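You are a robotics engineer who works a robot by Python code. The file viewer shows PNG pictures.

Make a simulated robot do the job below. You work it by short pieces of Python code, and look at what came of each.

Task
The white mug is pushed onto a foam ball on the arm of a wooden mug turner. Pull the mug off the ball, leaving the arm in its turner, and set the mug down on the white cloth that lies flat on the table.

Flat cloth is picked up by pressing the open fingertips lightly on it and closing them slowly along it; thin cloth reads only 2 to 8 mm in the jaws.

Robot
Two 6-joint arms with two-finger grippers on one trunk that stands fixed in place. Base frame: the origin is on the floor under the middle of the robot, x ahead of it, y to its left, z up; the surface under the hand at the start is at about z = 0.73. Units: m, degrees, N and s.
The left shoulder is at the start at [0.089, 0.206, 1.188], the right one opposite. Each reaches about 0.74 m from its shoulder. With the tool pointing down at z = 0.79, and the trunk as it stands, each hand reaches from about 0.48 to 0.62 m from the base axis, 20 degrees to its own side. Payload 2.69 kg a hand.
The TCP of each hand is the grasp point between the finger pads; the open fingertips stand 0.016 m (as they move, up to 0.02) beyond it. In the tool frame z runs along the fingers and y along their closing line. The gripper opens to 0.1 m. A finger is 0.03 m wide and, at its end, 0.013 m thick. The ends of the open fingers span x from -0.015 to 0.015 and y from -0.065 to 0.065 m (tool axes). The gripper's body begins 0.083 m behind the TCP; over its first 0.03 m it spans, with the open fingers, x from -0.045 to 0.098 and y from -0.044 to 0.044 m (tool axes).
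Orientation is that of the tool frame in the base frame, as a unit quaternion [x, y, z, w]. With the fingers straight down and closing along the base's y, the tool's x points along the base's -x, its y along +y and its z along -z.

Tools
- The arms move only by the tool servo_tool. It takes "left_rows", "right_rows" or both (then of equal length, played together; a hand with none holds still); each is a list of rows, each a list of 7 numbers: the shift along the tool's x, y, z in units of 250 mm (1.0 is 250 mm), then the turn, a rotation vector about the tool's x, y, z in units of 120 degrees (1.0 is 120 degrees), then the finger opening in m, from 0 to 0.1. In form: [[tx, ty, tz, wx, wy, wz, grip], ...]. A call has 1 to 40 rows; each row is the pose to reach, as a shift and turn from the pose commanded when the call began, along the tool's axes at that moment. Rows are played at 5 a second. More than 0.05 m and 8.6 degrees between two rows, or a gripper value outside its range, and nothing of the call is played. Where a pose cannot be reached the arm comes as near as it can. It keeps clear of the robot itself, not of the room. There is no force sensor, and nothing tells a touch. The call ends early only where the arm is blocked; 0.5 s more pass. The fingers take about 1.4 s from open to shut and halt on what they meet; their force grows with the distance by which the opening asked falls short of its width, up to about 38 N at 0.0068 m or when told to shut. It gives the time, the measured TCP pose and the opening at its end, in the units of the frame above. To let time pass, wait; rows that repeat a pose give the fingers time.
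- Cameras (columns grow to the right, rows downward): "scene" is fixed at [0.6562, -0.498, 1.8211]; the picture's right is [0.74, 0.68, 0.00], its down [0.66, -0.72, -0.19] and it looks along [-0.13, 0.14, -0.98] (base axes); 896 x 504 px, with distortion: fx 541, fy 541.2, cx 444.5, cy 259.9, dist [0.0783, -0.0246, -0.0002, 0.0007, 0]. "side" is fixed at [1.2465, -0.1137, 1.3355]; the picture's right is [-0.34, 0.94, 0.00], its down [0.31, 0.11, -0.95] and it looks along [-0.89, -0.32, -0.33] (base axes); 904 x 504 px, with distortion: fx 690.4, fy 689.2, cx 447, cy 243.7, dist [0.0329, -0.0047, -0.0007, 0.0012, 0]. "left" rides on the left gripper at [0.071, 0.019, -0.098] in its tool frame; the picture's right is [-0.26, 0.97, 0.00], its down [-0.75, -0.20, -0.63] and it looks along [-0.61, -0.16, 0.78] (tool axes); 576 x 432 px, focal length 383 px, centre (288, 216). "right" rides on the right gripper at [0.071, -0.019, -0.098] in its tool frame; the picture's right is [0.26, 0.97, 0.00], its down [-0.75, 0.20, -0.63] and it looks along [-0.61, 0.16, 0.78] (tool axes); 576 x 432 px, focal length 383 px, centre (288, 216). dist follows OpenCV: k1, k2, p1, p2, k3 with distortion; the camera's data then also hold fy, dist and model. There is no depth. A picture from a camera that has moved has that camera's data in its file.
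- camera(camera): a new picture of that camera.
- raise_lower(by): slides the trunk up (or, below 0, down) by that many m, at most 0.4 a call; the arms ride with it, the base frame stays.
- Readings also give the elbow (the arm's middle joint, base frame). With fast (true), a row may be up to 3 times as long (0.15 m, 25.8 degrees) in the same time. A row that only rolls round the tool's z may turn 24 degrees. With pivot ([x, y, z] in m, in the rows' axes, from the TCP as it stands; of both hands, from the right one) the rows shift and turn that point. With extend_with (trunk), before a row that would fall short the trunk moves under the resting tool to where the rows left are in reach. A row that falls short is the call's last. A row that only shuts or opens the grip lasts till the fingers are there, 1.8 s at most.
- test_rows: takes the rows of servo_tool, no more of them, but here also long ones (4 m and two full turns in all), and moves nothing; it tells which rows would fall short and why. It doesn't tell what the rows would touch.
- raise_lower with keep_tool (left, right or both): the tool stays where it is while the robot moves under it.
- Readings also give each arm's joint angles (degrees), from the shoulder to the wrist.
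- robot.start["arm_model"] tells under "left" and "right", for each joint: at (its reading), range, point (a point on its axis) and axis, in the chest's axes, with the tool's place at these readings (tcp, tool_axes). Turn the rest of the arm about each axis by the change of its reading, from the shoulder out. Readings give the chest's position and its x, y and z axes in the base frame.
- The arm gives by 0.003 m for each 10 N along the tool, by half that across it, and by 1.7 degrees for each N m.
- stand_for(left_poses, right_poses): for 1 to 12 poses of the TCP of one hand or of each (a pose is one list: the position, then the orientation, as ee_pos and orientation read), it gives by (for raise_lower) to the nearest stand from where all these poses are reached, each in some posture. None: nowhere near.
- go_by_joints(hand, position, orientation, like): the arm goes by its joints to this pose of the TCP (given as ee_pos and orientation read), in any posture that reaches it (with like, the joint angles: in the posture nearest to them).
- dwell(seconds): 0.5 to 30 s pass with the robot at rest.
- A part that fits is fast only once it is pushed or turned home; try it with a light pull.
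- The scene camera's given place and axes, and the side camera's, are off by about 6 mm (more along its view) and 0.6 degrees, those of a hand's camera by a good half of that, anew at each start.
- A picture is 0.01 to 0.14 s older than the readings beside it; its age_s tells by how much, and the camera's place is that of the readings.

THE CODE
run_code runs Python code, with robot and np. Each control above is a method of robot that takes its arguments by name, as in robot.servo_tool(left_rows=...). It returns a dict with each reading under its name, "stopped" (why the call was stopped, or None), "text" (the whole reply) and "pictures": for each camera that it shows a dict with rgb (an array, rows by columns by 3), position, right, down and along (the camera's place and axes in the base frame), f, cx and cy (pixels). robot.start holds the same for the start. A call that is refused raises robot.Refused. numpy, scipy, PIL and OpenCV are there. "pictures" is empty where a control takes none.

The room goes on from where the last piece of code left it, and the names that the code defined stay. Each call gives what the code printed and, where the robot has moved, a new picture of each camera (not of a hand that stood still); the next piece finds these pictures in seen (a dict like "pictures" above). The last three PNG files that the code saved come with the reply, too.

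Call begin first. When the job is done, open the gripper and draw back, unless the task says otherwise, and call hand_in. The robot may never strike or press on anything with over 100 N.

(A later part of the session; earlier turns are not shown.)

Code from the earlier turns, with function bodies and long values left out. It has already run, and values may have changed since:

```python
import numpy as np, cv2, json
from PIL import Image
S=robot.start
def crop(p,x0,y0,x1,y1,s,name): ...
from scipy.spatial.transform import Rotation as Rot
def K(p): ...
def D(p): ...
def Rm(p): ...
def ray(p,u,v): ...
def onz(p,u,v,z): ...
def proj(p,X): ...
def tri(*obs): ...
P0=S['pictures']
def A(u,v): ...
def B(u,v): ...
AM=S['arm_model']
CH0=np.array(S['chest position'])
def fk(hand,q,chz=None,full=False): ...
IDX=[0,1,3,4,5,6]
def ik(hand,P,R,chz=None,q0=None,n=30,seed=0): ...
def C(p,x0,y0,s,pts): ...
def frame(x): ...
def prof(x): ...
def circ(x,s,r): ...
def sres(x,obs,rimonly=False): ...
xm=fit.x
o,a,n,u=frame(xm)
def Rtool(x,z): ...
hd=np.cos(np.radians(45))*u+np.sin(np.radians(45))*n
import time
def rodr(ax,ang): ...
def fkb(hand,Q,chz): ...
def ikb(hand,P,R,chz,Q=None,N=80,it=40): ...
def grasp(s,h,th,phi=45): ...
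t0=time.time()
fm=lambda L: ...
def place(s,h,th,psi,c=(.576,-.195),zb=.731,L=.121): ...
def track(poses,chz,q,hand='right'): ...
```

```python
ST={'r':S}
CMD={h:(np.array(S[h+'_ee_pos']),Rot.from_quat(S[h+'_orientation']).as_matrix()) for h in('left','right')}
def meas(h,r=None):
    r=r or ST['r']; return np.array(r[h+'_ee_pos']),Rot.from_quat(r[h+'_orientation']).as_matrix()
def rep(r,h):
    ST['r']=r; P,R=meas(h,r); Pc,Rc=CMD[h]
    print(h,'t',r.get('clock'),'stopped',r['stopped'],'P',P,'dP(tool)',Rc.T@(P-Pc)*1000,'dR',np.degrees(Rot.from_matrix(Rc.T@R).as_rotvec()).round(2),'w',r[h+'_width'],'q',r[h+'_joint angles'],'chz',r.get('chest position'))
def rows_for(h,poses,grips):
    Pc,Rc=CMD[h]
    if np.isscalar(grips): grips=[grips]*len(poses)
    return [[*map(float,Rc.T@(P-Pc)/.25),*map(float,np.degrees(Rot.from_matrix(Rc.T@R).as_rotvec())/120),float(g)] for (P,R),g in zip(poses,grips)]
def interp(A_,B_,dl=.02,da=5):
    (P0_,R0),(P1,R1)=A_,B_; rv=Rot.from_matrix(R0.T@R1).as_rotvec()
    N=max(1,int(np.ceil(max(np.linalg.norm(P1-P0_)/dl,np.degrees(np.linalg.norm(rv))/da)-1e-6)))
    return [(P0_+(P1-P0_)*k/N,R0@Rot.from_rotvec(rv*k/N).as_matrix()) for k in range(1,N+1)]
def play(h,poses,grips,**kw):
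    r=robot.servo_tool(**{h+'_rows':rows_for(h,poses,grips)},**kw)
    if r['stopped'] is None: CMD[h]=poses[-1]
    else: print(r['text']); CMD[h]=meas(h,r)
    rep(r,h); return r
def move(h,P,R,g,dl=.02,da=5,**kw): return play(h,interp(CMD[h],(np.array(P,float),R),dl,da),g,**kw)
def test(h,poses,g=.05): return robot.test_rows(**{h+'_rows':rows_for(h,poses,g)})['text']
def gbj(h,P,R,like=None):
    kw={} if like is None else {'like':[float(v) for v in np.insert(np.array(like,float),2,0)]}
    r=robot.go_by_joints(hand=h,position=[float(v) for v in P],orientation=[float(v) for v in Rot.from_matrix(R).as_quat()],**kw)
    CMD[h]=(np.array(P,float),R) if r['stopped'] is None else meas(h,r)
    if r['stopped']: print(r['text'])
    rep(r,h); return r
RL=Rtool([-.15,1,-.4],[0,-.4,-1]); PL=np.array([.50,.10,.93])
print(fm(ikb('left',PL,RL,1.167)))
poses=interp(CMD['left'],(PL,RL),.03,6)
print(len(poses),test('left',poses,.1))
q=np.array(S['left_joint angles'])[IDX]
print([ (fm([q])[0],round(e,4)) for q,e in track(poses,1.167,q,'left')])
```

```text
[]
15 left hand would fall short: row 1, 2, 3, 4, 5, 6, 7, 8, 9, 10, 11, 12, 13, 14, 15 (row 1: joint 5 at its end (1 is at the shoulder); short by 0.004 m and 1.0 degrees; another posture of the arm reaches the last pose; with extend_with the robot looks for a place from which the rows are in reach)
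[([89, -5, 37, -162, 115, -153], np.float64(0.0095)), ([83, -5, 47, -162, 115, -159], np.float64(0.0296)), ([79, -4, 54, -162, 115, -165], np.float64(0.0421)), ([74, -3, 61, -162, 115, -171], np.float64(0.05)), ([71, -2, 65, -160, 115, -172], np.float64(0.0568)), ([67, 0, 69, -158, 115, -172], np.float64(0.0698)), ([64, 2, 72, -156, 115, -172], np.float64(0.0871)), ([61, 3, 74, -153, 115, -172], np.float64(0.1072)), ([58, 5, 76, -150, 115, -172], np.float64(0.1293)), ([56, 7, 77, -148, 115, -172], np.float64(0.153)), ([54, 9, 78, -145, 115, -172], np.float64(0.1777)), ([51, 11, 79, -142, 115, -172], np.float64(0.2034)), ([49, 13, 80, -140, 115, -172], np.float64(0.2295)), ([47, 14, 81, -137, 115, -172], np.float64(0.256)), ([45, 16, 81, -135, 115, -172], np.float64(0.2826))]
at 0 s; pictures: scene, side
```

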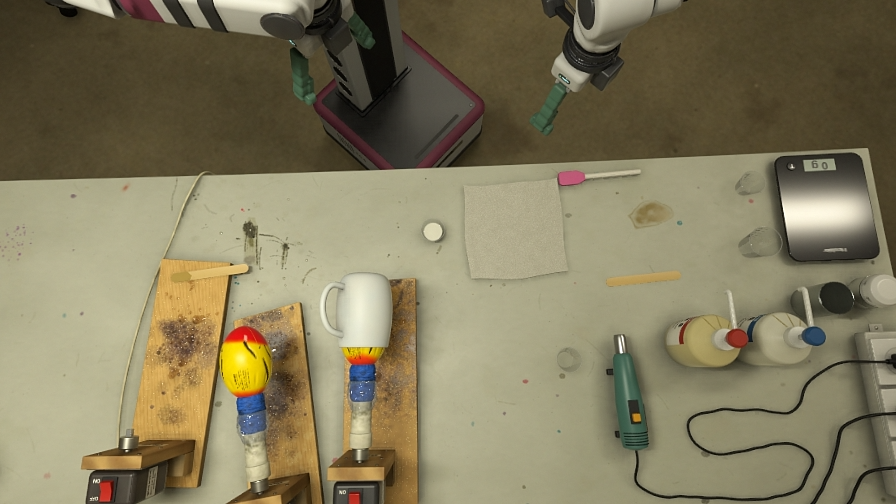

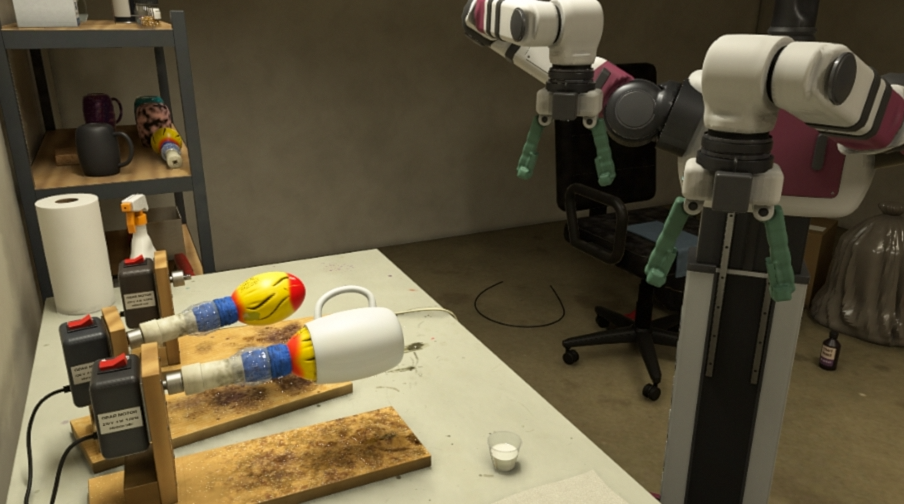

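```python
CAM={}
for h in('left','right'):
    P,R=meas(h,S); p=P0[h]; CAM[h]=(R.T@(p['position']-P),Rm(p)@R)   # position in tool, rows=cam axes in tool
print(CAM)
def campose(h,cpos,target,roll=0):
    al=np.array(target,float)-cpos; al/=np.linalg.norm(al); rt=np.cross(al,[0,0,1.]); rt/=np.linalg.norm(rt); dn=np.cross(al,rt)
    c,s=np.cos(np.radians(roll)),np.sin(np.radians(roll)); M=np.array([c*rt+s*dn,-s*rt+c*dn,al])
    R=Rot.from_matrix(M.T@CAM[h][1]).as_matrix(); return np.array(cpos)-R@CAM[h][0],R
for cp in [(.5,.15,.92),(.45,.12,.95)]:
  for roll in range(-180,180,45):
    P,R=campose('left',np.array(cp),(.55,-.25,.80),roll)
    print(cp,roll,P,R[:,2],fm(ikb('left',P,R,1.167)))
```

```text
{'left': (array([ 0.0721,  0.0191, -0.1001]), array([[-0.2564,  0.9666,  0.0006],
       [-0.7512, -0.1989, -0.6293],
       [-0.6081, -0.1618,  0.7772]])), 'right': (array([ 0.0712, -0.0184, -0.0983]), array([[ 0.2596,  0.9657,  0.002 ],
       [-0.7502,  0.2029, -0.6293],
       [-0.6081,  0.1618,  0.7771]]))}
(0.5, 0.15, 0.92) -180 [0.5147 0.0328 0.8796] [ 0.0707 -0.5609 -0.8249] [[41, 8, 70, -136, 96, 129], [39, -6, 89, 32, -109, -38]]
(0.5, 0.15, 0.92) -135 [0.5183 0.0328 0.8811] [ 0.5186 -0.558  -0.6478] [[22, 4, 95, -145, 76, 95], [22, -19, 107, 13, -88, -84]]
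(0.5, 0.15, 0.92) -90 [0.5198 0.032  0.8845] [ 0.7168 -0.6612 -0.2212] [[9, -2, 86, -115, 43, 25], [7, -17, 109, 37, -59, -136]]
(0.5, 0.15, 0.92) -45 [0.5184 0.0308 0.8879] [ 0.5493 -0.8101  0.2052] [[15, -2, 57, -65, 58, -62], [13, 2, 87, 100, -51, 151]]
(0.5, 0.15, 0.92) 0 [0.5149 0.0299 0.8892] [ 0.1141 -0.9173  0.3814] []
(0.5, 0.15, 0.92) 45 [0.5114 0.0299 0.8878] [-0.3338 -0.9202  0.2043] []
(0.5, 0.15, 0.92) 90 [0.5098 0.0308 0.8843] [-0.5321 -0.817  -0.2223] []
(0.5, 0.15, 0.92) 135 [0.5112 0.032  0.8809] [-0.3645 -0.6682 -0.6486] [[58, 4, 47, 61, -109, -13]]
(0.45, 0.12, 0.95) -180 [0.4799 0.0097 0.8999] [ 0.1296 -0.4771 -0.8693] [[37, 1, 88, -148, 106, 144]]
(0.45, 0.12, 0.95) -135 [0.4835 0.01   0.9013] [ 0.5765 -0.426  -0.6972] []
(0.45, 0.12, 0.95) -90 [0.4852 0.0092 0.9046] [ 0.7964 -0.5347 -0.2827] [[0, -13, 105, -142, 48, 39]]
(0.45, 0.12, 0.95) -45 [0.484  0.0075 0.9079] [ 0.6603 -0.7394  0.1315] [[3, -11, 79, -83, 48, -51], [0, -14, 108, 71, -52, 163]]
(0.45, 0.12, 0.95) 0 [0.4807 0.0061 0.9092] [ 0.2481 -0.9202  0.3028] [[21, -1, 50, -66, 77, -102], [18, 4, 79, 111, -69, 105]]
(0.45, 0.12, 0.95) 45 [0.4771 0.0057 0.9078] [-0.1989 -0.9713  0.1307] [[46, 6, 11, -78, 102, -150], [39, 9, 52, 108, -96, 64]]
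(0.45, 0.12, 0.95) 90 [0.4754 0.0066 0.9045] [-0.4187 -0.8626 -0.2838] [[49, 6, 54, 86, -108, 35]]
(0.45, 0.12, 0.95) 135 [0.4766 0.0082 0.9012] [-0.2827 -0.6579 -0.698 ] [[48, 7, 53, -123, 106, 168]]
at 0 s; pictures: none, as the robot has not moved
```

```python
P,R=campose('left',np.array([.50,.20,.96]),(.53,-.28,.82),-90)
L_=ikb('left',P,R,1.167); print(P,fm(L_))
q=[q for q in L_ if q[4]>0][0]
r=gbj('left',P,R,q)
Pv,Rv=grasp(.062,.073,25); Pv=Pv-.085*Rv[:,2]
print(Pv,fm(ikb('right',Pv,Rv,1.167)))
```

```text
[0.5125 0.0808 0.9252] [[10, 11, 93, -109, 49, 34], [9, -3, 118, 46, -65, -125]]
Traceback (most recent call last):
  File "code11", line 5, in <module>
    r=gbj('left',P,R,q)
  File "code9", line 26, in gbj
    r=robot.go_by_joints(hand=h,position=[float(v) for v in P],orientation=[float(v) for v in Rot.from_matrix(R).as_quat()],**kw)
Refused: it found no way there; nothing moved
at 0 s; pictures: scene, side
```

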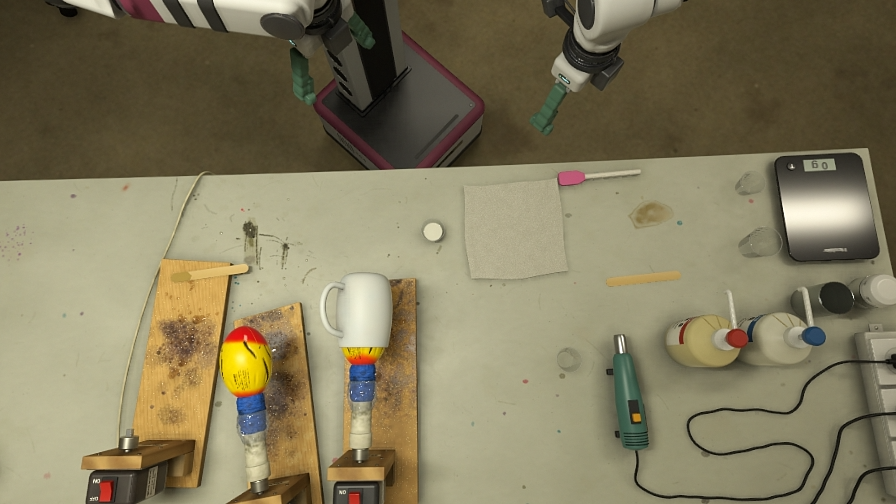

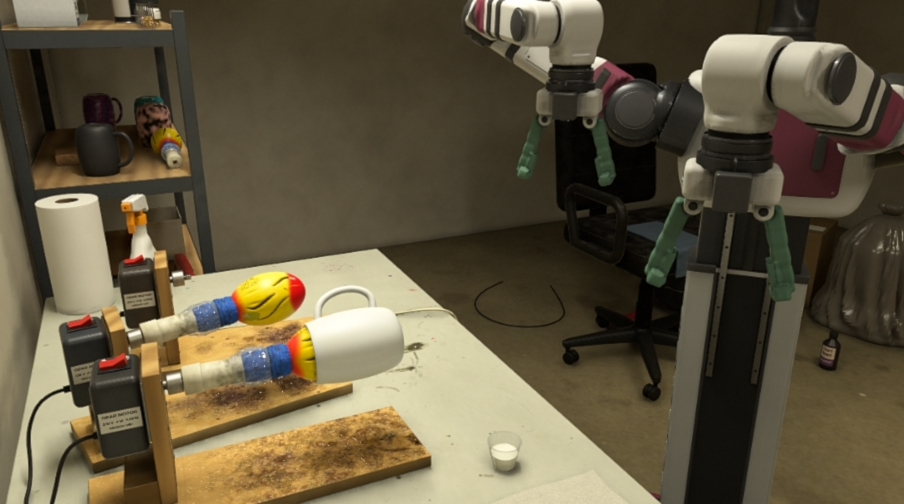

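```python
def jpath(h,qs,chz,N):
    qs=np.array(qs,float); t=np.linspace(0,len(qs)-1,N+1)[1:]
    Q=np.array([np.interp(t,np.arange(len(qs)),qs[:,j]) for j in range(6)]).T
    p,r_,ps,_=fkb(h,Q,chz); return [(p[i],Rot.from_matrix(r_[i]).as_matrix()) for i in range(N)],ps
def steps(h,poses):
    L=[CMD[h]]+list(poses)
    return max(np.linalg.norm(b[0]-a_[0]) for a_,b in zip(L,L[1:])),max(np.degrees(Rot.from_matrix(a_[1].T@b[1]).magnitude()) for a_,b in zip(L,L[1:]))
q0=np.array(S['left_joint angles'])[IDX]
poses,ps=jpath('left',[q0,q],1.167,36)
print(np.array([p for p,_ in poses])[::3],steps('left',poses))
print(test('left',poses,.1))
```

```text
[[ 0.5277 -0.0788  1.0625]
 [ 0.5445 -0.083   1.0394]
 [ 0.5586 -0.0836  1.0185]
 [ 0.5699 -0.0804  0.9998]
 [ 0.5782 -0.073   0.9831]
 [ 0.5831 -0.0617  0.9684]
 [ 0.5842 -0.0466  0.9556]
 [ 0.5813 -0.0283  0.9448]
 [ 0.5741 -0.0073  0.936 ]
 [ 0.5627  0.0157  0.9296]
 [ 0.547   0.0398  0.9257]
 [ 0.5275  0.0644  0.9245]] (np.float64(0.011200971738566956), np.float64(6.535787494774105))
left hand would fall short: row 30, 31, 32, 33, 34, 35, 36 (row 30: joint 4 at its end (1 is at the shoulder); short by 0.005 m and 183.0 degrees; another posture of the arm reaches the last pose; with extend_with the robot looks for a place from which the rows are in reach)
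at 0 s; pictures: scene, side
```

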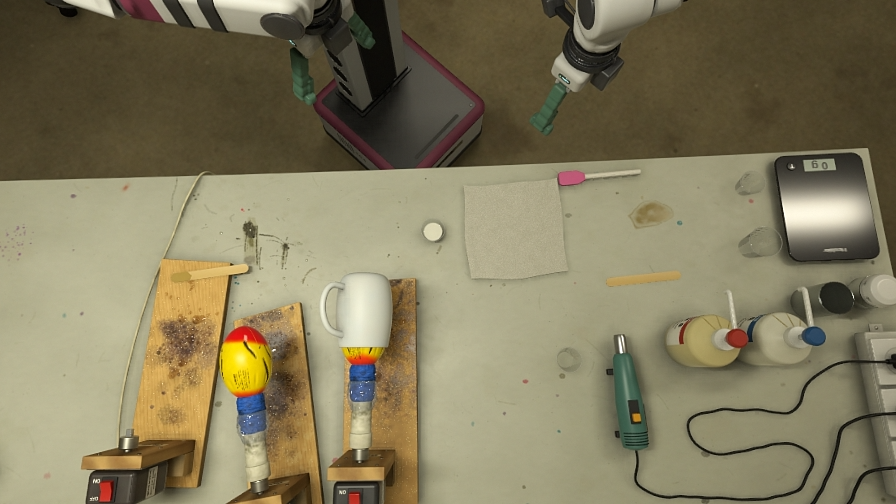

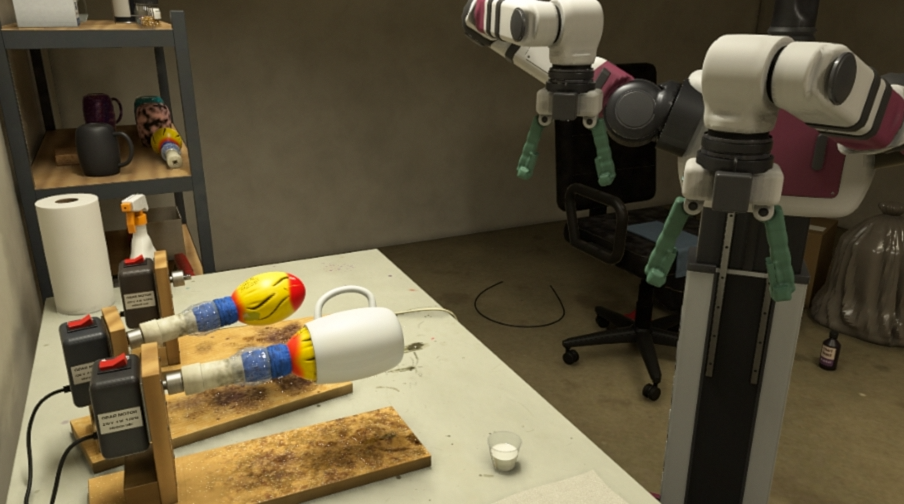

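```python
r=play('left',poses[:18],.1)
t=test('left',poses[18:],.1); print(t)
if 'would fall short' not in t: r=play('left',poses[18:],.1)
Pv,Rv=grasp(.062,.073,25); Pv=Pv-.085*Rv[:,2]
print(Pv,fm(ikb('right',Pv,Rv,1.167)))
```

```text
left t 4.0 stopped None P [ 0.5835 -0.0518  0.9604] dP(tool) [ 0.2923  0.6017 -0.8746] dR [-0.   -0.28 -0.18] w 0.1001 q [54.7, 2.7, 0.0, 56.7, -134.4, 79.8, -57.0] chz [-0.0008, 0.0005, 1.1668]
every row is in reach
left t 8.1 stopped None P [0.5118 0.083  0.9239] dP(tool) [ 1.1815 -1.6545 -1.7574] dR [-0.07 -0.12  0.1 ] w 0.1001 q [10.3, 11.0, 0.0, 93.0, -107.7, 49.3, 33.6] chz [-0.0011, 0.0003, 1.1668]
[ 0.3927 -0.5714  1.0036] []
at 8 s; pictures: scene, left, side
```

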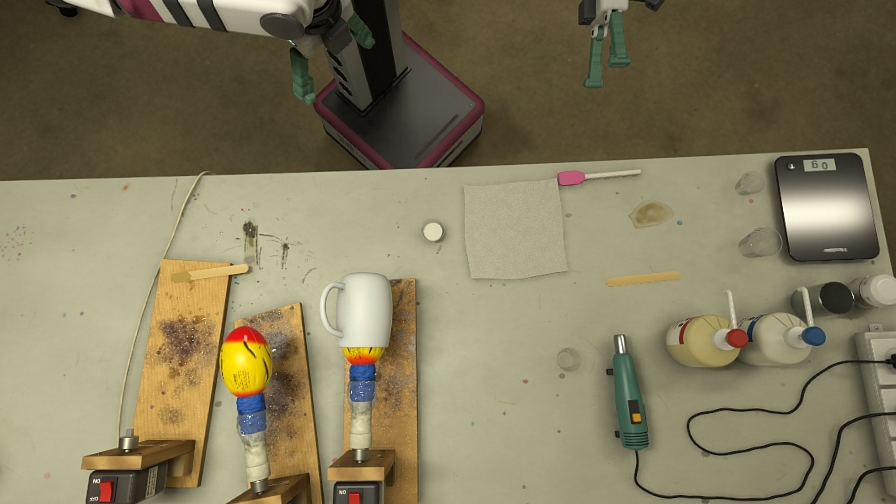

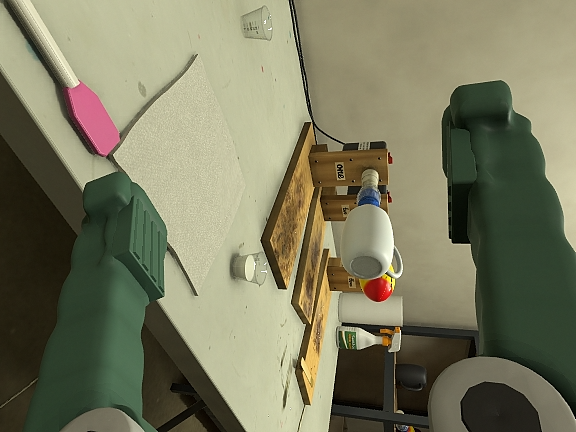

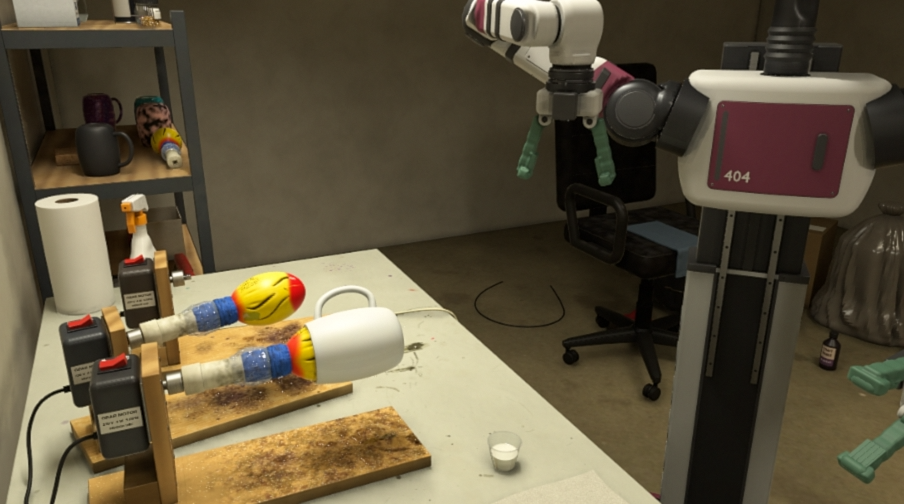

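```python
P1=dict(seen)
for th in [10,15,20]:
  for back in [.06,.09,.12]:
    for phi in [45,30]:
      Pv,Rv=grasp(.062,.073,th,phi); Pv=Pv-back*Rv[:,2]
      print(th,back,phi,Pv,fm([q for q in ikb('right',Pv,Rv,1.167)]))
```

```text
10 0.06 45 [ 0.4193 -0.581   0.9905] [[9, 78, 40, -58, 78, -2], [2, 89, 67, 127, -66, -159]]
10 0.06 30 [ 0.4283 -0.5727  0.9999] [[16, 81, 46, -78, 82, 10], [9, 88, 78, 105, -72, -142]]
10 0.09 45 [ 0.4008 -0.5919  1.0114] [[5, 82, 39, -53, 80, -3], [-2, 95, 64, 136, -67, -164]]
10 0.09 30 [ 0.4143 -0.5794  1.0255] [[13, 86, 47, -73, 83, 10], [5, 95, 77, 113, -71, -145], [-64, 126, 59, 16, 57, -23]]
10 0.12 45 [ 0.3823 -0.6028  1.0324] [[1, 86, 38, -48, 83, -5], [-7, 99, 60, 144, -70, -168]]
10 0.12 30 [ 0.4003 -0.5861  1.0512] [[10, 90, 46, -68, 85, 9], [0, 102, 74, 123, -70, -149], [-55, 121, 56, 4, 62, -16]]
15 0.06 45 [ 0.4163 -0.5768  0.9898] [[-5, 82, 53, -48, 64, 0], [-11, 96, 76, 137, -50, -161]]
15 0.06 30 [ 0.4251 -0.5686  0.999 ] [[4, 86, 57, -70, 69, 15], [-4, 96, 86, 110, -56, -139], [-63, 141, 59, -155, -50, 165], [-61, 124, 71, 17, 42, -26]]
15 0.09 45 [ 0.3964 -0.5855  1.0104] [[-15, 88, 55, -36, 63, -4], [-65, 117, 70, 33, 52, -41]]
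15 0.09 30 [ 0.4096 -0.5733  1.0242] [[-4, 93, 59, -59, 67, 13], [-16, 110, 84, 132, -49, -149], [-48, 116, 68, -5, 47, -12]]
15 0.12 45 [ 0.3764 -0.5942  1.031 ] [[-38, 101, 61, -6, 57, -17], [-53, 123, 56, -159, -61, 162], [-41, 102, 62, -3, 57, -19]]
15 0.12 30 [ 0.394  -0.5779  1.0494] []
20 0.06 45 [ 0.4137 -0.5724  0.9887] [[-18, 87, 65, -37, 49, -1], [-23, 104, 81, 152, -36, -169], [-62, 117, 81, 43, 39, -51]]
20 0.06 30 [ 0.4223 -0.5644  0.9977] [[-9, 91, 67, -62, 55, 17], [-20, 108, 93, 120, -36, -139], [-50, 117, 77, 1, 32, -17]]
20 0.09 45 [ 0.3924 -0.5789  1.0088] []
20 0.09 30 [ 0.4053 -0.567   1.0223] []
20 0.12 45 [ 0.3711 -0.5854  1.0289] []
20 0.12 30 [ 0.3883 -0.5696  1.0469] []
at 8 s; pictures: none, as the robot has not moved
```

```python
Pv,Rv=grasp(.062,.073,10,30); Pv=Pv-.12*Rv[:,2]
qv=[q for q in ikb('right',Pv,Rv,1.167) if q[4]<0][0]
Pm=np.array([.38,-.50,1.12]); Rmid=Rtool(-a,[0.25,0.05,-1])
L_=ikb('right',Pm,Rmid,1.167); print(fm(L_))
qm=min(L_,key=lambda q:np.abs(q-qv).sum()); print(qm)
poses,ps=jpath('right',[np.array(S['right_joint angles'])[IDX],qm],1.167,12)
print(np.array([p for p,_ in poses]))
```

```text
[[16, 102, 73, -76, 95, 36], [-1, 113, 73, -61, 82, 31]]
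[ -1.4657 113.2919  73.2566 -60.6757  82.4712  31.4949]
[[ 0.2662 -0.2964  1.1098]
 [ 0.2837 -0.3066  1.1137]
 [ 0.3002 -0.3188  1.117 ]
 [ 0.3157 -0.3329  1.1196]
 [ 0.3299 -0.3489  1.1217]
 [ 0.3426 -0.3666  1.1231]
 [ 0.3537 -0.3858  1.1239]
 [ 0.3631 -0.4065  1.1242]
 [ 0.3705 -0.4285  1.1238]
 [ 0.3759 -0.4515  1.123 ]
 [ 0.3791 -0.4754  1.1217]
 [ 0.38   -0.5     1.12  ]]
at 8 s; pictures: none, as the robot has not moved
```

```python
q0=np.array(S['right_joint angles'])[IDX]
for qm in [[20,115,74,123,-70,-149],[30,110,85,110,-70,-145],[35,105,95,100,-70,-140],[25,112,80,115,-60,-145]]:
    poses,ps=jpath('right',[q0,qm],1.167,10)
    print(qm,poses[-1][0],poses[-1][1][:,2]); print(np.array([p for p,_ in poses]).T)
```

```text
[20, 115, 74, 123, -70, -149] [ 0.4353 -0.5683  1.2549] [ 0.7273  0.0896 -0.6805]
[[ 0.2853  0.3366  0.3938  0.4459  0.4833  0.5012  0.5007  0.4863  0.4636
   0.4353]
 [-0.218  -0.181  -0.1927 -0.2541 -0.3506 -0.457  -0.5457 -0.5962 -0.6012
  -0.5683]
 [ 1.156   1.2391  1.3351  1.4189  1.4685  1.4726  1.4344  1.3701  1.303
   1.2549]]
[30, 110, 85, 110, -70, -145] [ 0.4578 -0.5331  1.2754] [ 0.7677  0.0607 -0.638 ]
[[ 0.2827  0.3268  0.3754  0.4217  0.4598  0.4856  0.4979  0.4969  0.4835
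   0.4578]
 [-0.2171 -0.175  -0.176  -0.2224 -0.3036 -0.3988 -0.4839 -0.5389 -0.5543
  -0.5331]
 [ 1.1536  1.2338  1.3285  1.4149  1.472   1.487   1.4598  1.4022  1.3339
   1.2754]]
[35, 105, 95, 100, -70, -140] [ 0.4775 -0.4946  1.279 ] [ 0.7939  0.0506 -0.606 ]
[[ 0.2798  0.3185  0.3611  0.4038  0.4427  0.4744  0.496   0.5051  0.4994
   0.4775]
 [-0.2163 -0.1703 -0.1634 -0.1984 -0.2668 -0.3511 -0.4301 -0.4852 -0.5065
  -0.4946]
 [ 1.1503  1.2263  1.3173  1.4023  1.4615  1.4821  1.462   1.41    1.3428
   1.279 ]]
[25, 112, 80, 115, -60, -145] [ 0.4694 -0.5563  1.2878] [ 0.8443  0.0513 -0.5334]
[[ 0.281   0.3254  0.3757  0.4241  0.4635  0.4894  0.5011  0.5002  0.4891
   0.4694]
 [-0.2194 -0.179  -0.181  -0.2279 -0.3097 -0.4065 -0.4946 -0.5541 -0.5741
  -0.5563]
 [ 1.1532  1.2318  1.3245  1.4097  1.4673  1.4848  1.4614  1.408   1.3434
   1.2878]]
at 8 s; pictures: none, as the robot has not moved
```

```python
qm=np.array([15,108,78,118,-70,-147.])
p,r_,_,_=fkb('right',qm[None],1.167); print(p)
try:
    r=gbj('right',p[0],Rot.from_matrix(r_[0]).as_matrix(),qm)
except robot.Refused as e: print(e)
```

```text
[[ 0.4424 -0.5677  1.173 ]]
right t 12.8 stopped None P [ 0.442  -0.5669  1.1725] dP(tool) [-1.0083 -0.1048  0.235 ] dR [ 0.19 -0.02 -0.02] w 0.1001 q [14.4, 108.4, 0.0, 77.9, 118.8, -69.4, -147.4] chz [-0.001, 0.0003, 1.1668]
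at 13 s; pictures: scene, right, side
```

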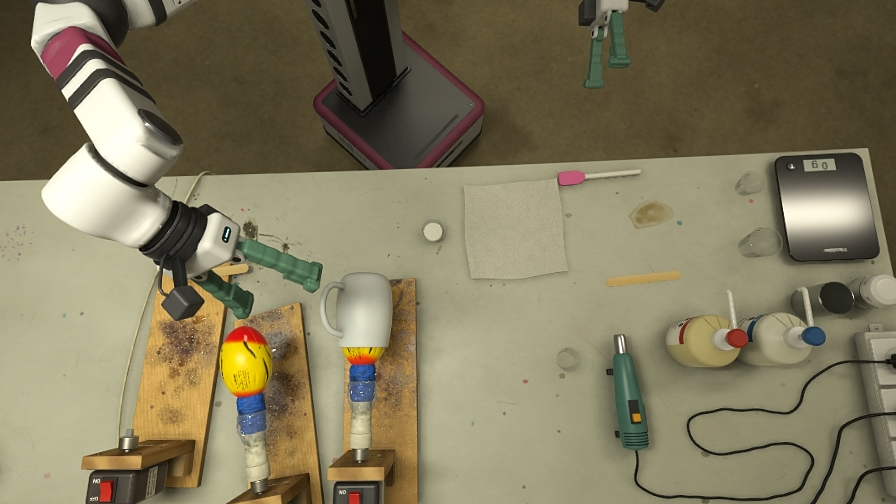

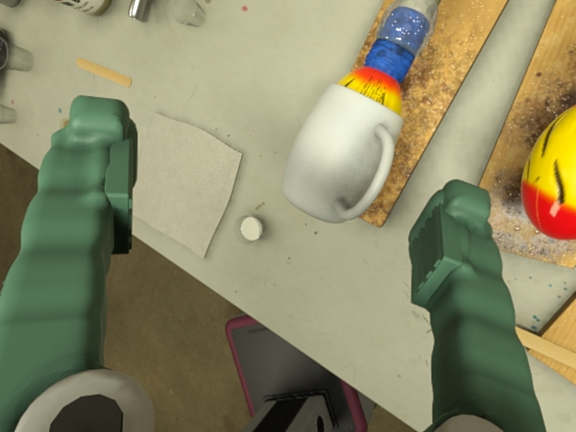

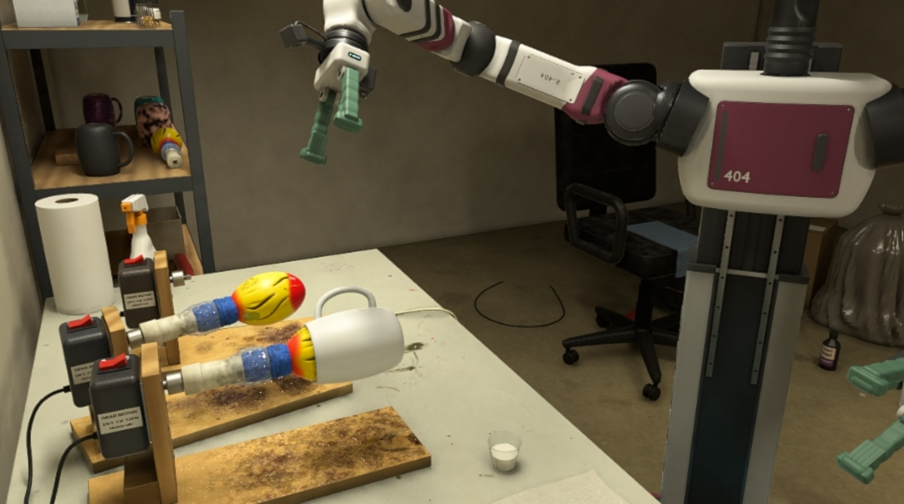

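```python
V=[seen['right']]
poses=interp(CMD['right'],(Pv,Rv),.015,4); t=test('right',poses,.1); print(t)
r=play('right',poses,.1)
V.append(robot.camera(camera='right')['pictures']['right'])
P2,R2=grasp(.062,.073,10,45); P2=P2-.075*R2[:,2]
poses=interp(CMD['right'],(P2,R2),.015,4); t=test('right',poses,.1); print(t)
if 'would fall short' not in t:
    r=play('right',poses,.1)
    V.append(robot.camera(camera='right')['pictures']['right'])
def overlay(p,x,name,s=2,extra=None):
    im=cv2.resize(np.asarray(p['rgb']).copy(),None,fx=s,fy=s,interpolation=cv2.INTER_CUBIC)
    ss,rr=prof(x)
    for k in [0,12,24,39,48]:
        for uv in proj(p,circ(x,ss[k],rr[k]))[::3]: cv2.circle(im,tuple(int(v) for v in (uv+.5)*s),1,(255,0,0),-1)
    if extra is not None:
        for uv in proj(p,extra): cv2.circle(im,tuple(int(v) for v in (uv+.5)*s),3,(0,0,255),-1)
    Image.fromarray(im).save(name)
HP=[(0.021,0.047),(0.03,0.066),(0.048,0.078),(0.063,0.082),(0.079,0.081),(0.095,0.07),(0.10,0.05)]
hp=np.array([o+s_*a+h_*hd for s_,h_ in HP])
for i,p in enumerate(V): overlay(p,xm,f'v{i}.png',extra=hp)
```

```text
every row is in reach
right t 15.1 stopped None P [ 0.401  -0.5875  1.0492] dP(tool) [1.2309 1.3451 1.7474] dR [-0.11  0.01  0.05] w 0.1001 q [0.6, 101.7, 0.0, 74.4, 122.0, -70.5, -148.7] chz [-0.0009, 0.0001, 1.1668]
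every row is in reach
right t 16.4 stopped None P [ 0.4106 -0.5862  1.0004] dP(tool) [ 0.0651 -0.0175  0.8285] dR [-0.12  0.2   0.03] w 0.1001 q [-0.3, 92.0, 0.0, 66.2, 131.3, -65.6, -161.4] chz [-0.0009, 0.0, 1.1668]
at 16 s; pictures: scene, right, side, v0.png, v1.png, v2.png
```

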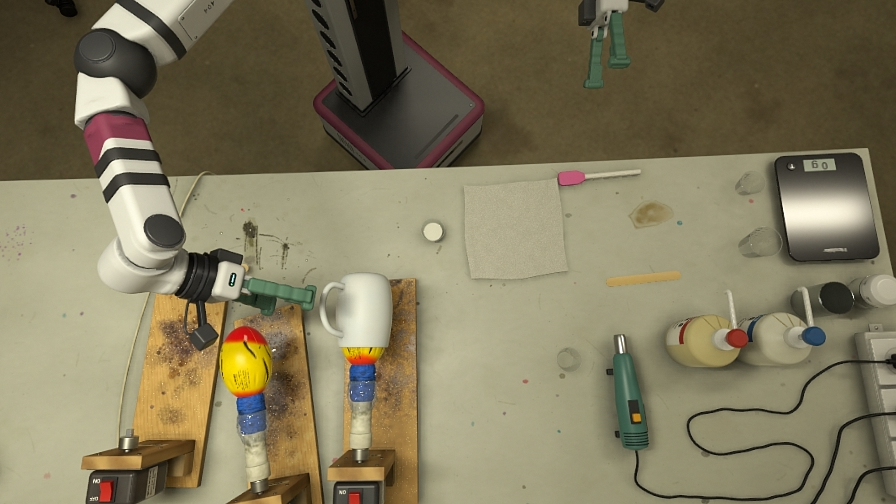

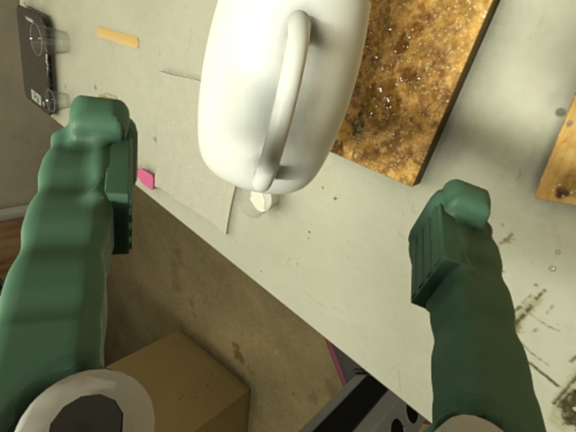

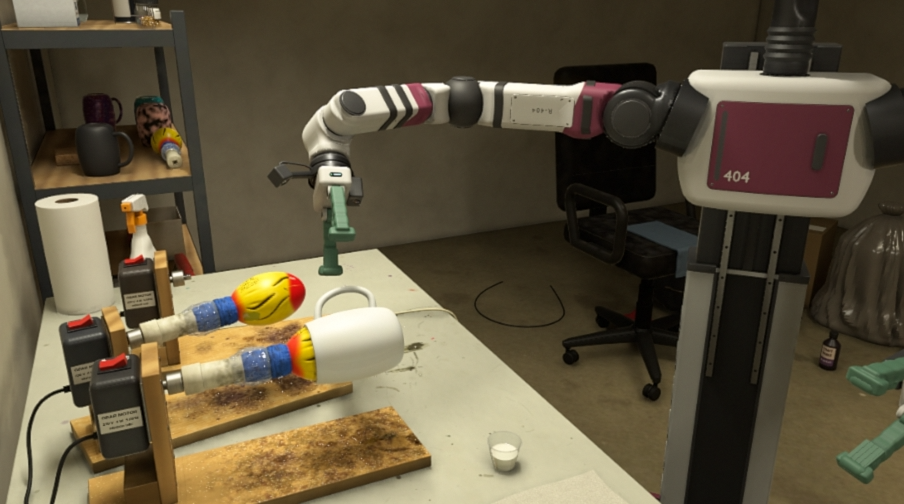

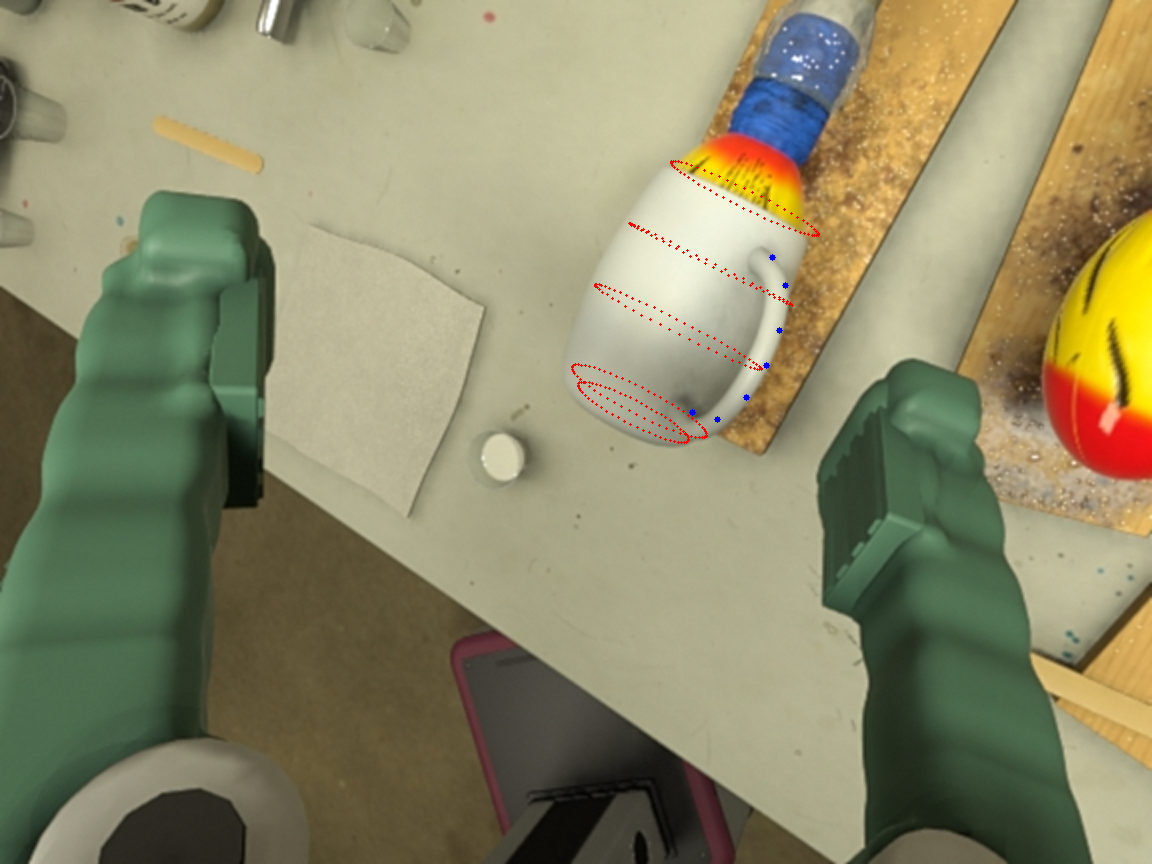

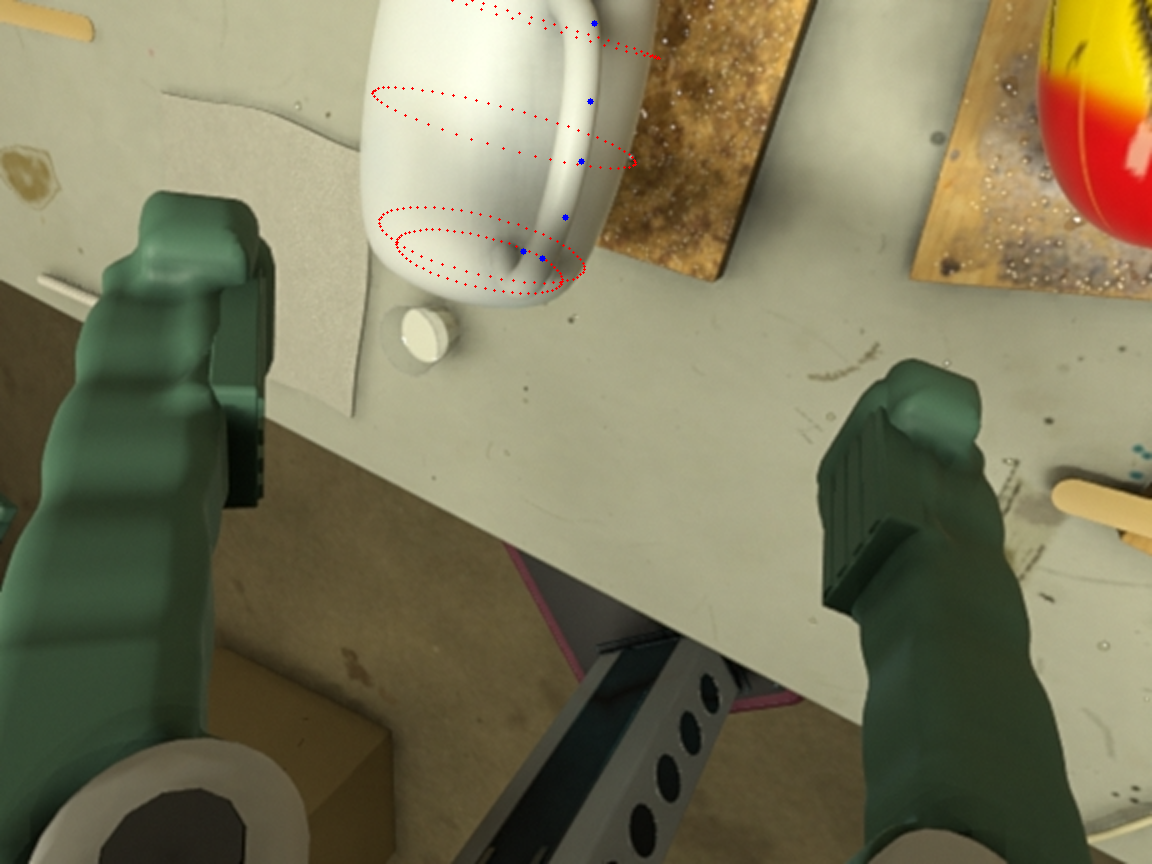

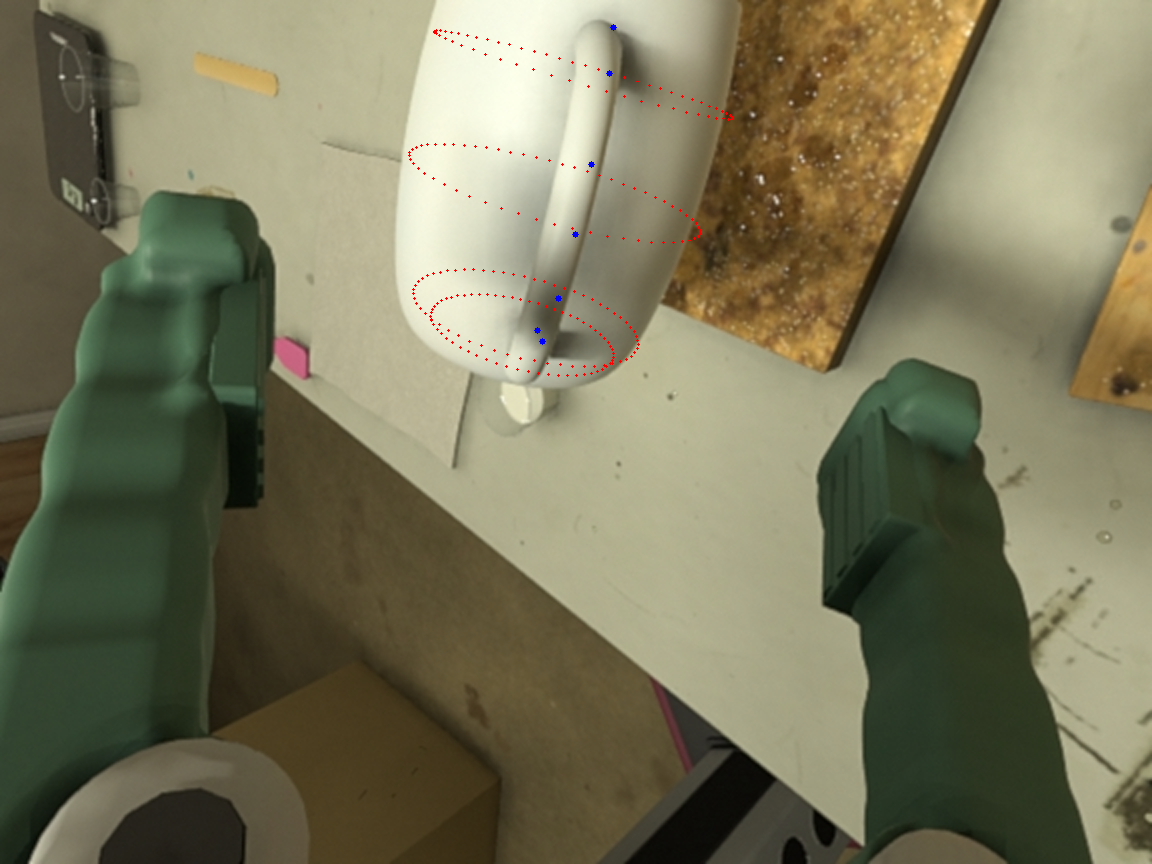

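```python
views={'scene':P0['scene'],'side':P1['side'],'L1':P1['left'],'L0':P0['left'],'R0':P0['right'],'V0':V[0],'V1':V[1],'V2':V[2]}
def ortho(p,z=.73,x0=.25,x1=.85,y0=-.65,y1=0.0,res=.001):
    xs=np.arange(x0,x1,res); ys=np.arange(y0,y1,res); X,Y=np.meshgrid(xs,ys[::-1])
    W=np.c_[X.ravel(),Y.ravel(),np.full(X.size,z)]; uv=proj(p,W)
    c=(W-p['position'])@Rm(p).T; bad=(c[:,2]<.05)|(np.hypot(c[:,0],c[:,1])>1.1*c[:,2]); uv[bad]=-9
    return cv2.remap(np.asarray(p['rgb']),uv[:,0].reshape(X.shape).astype('f4'),uv[:,1].reshape(X.shape).astype('f4'),cv2.INTER_CUBIC)
O={k:ortho(p) for k,p in views.items()}
def lab(k):
    im=O[k].copy(); cv2.putText(im,k,(5,25),0,.8,(255,0,0),2); return im
Image.fromarray(np.vstack([np.hstack([lab('scene'),lab('side')]),np.hstack([lab('V0'),lab('V2')])])).save('a.png')
Image.fromarray(np.vstack([np.hstack([lab('L1'),lab('L0')]),np.hstack([lab('R0'),lab('V1')])])).save('b.png')
```

```text
at 16 s; pictures: a.png, b.png
```

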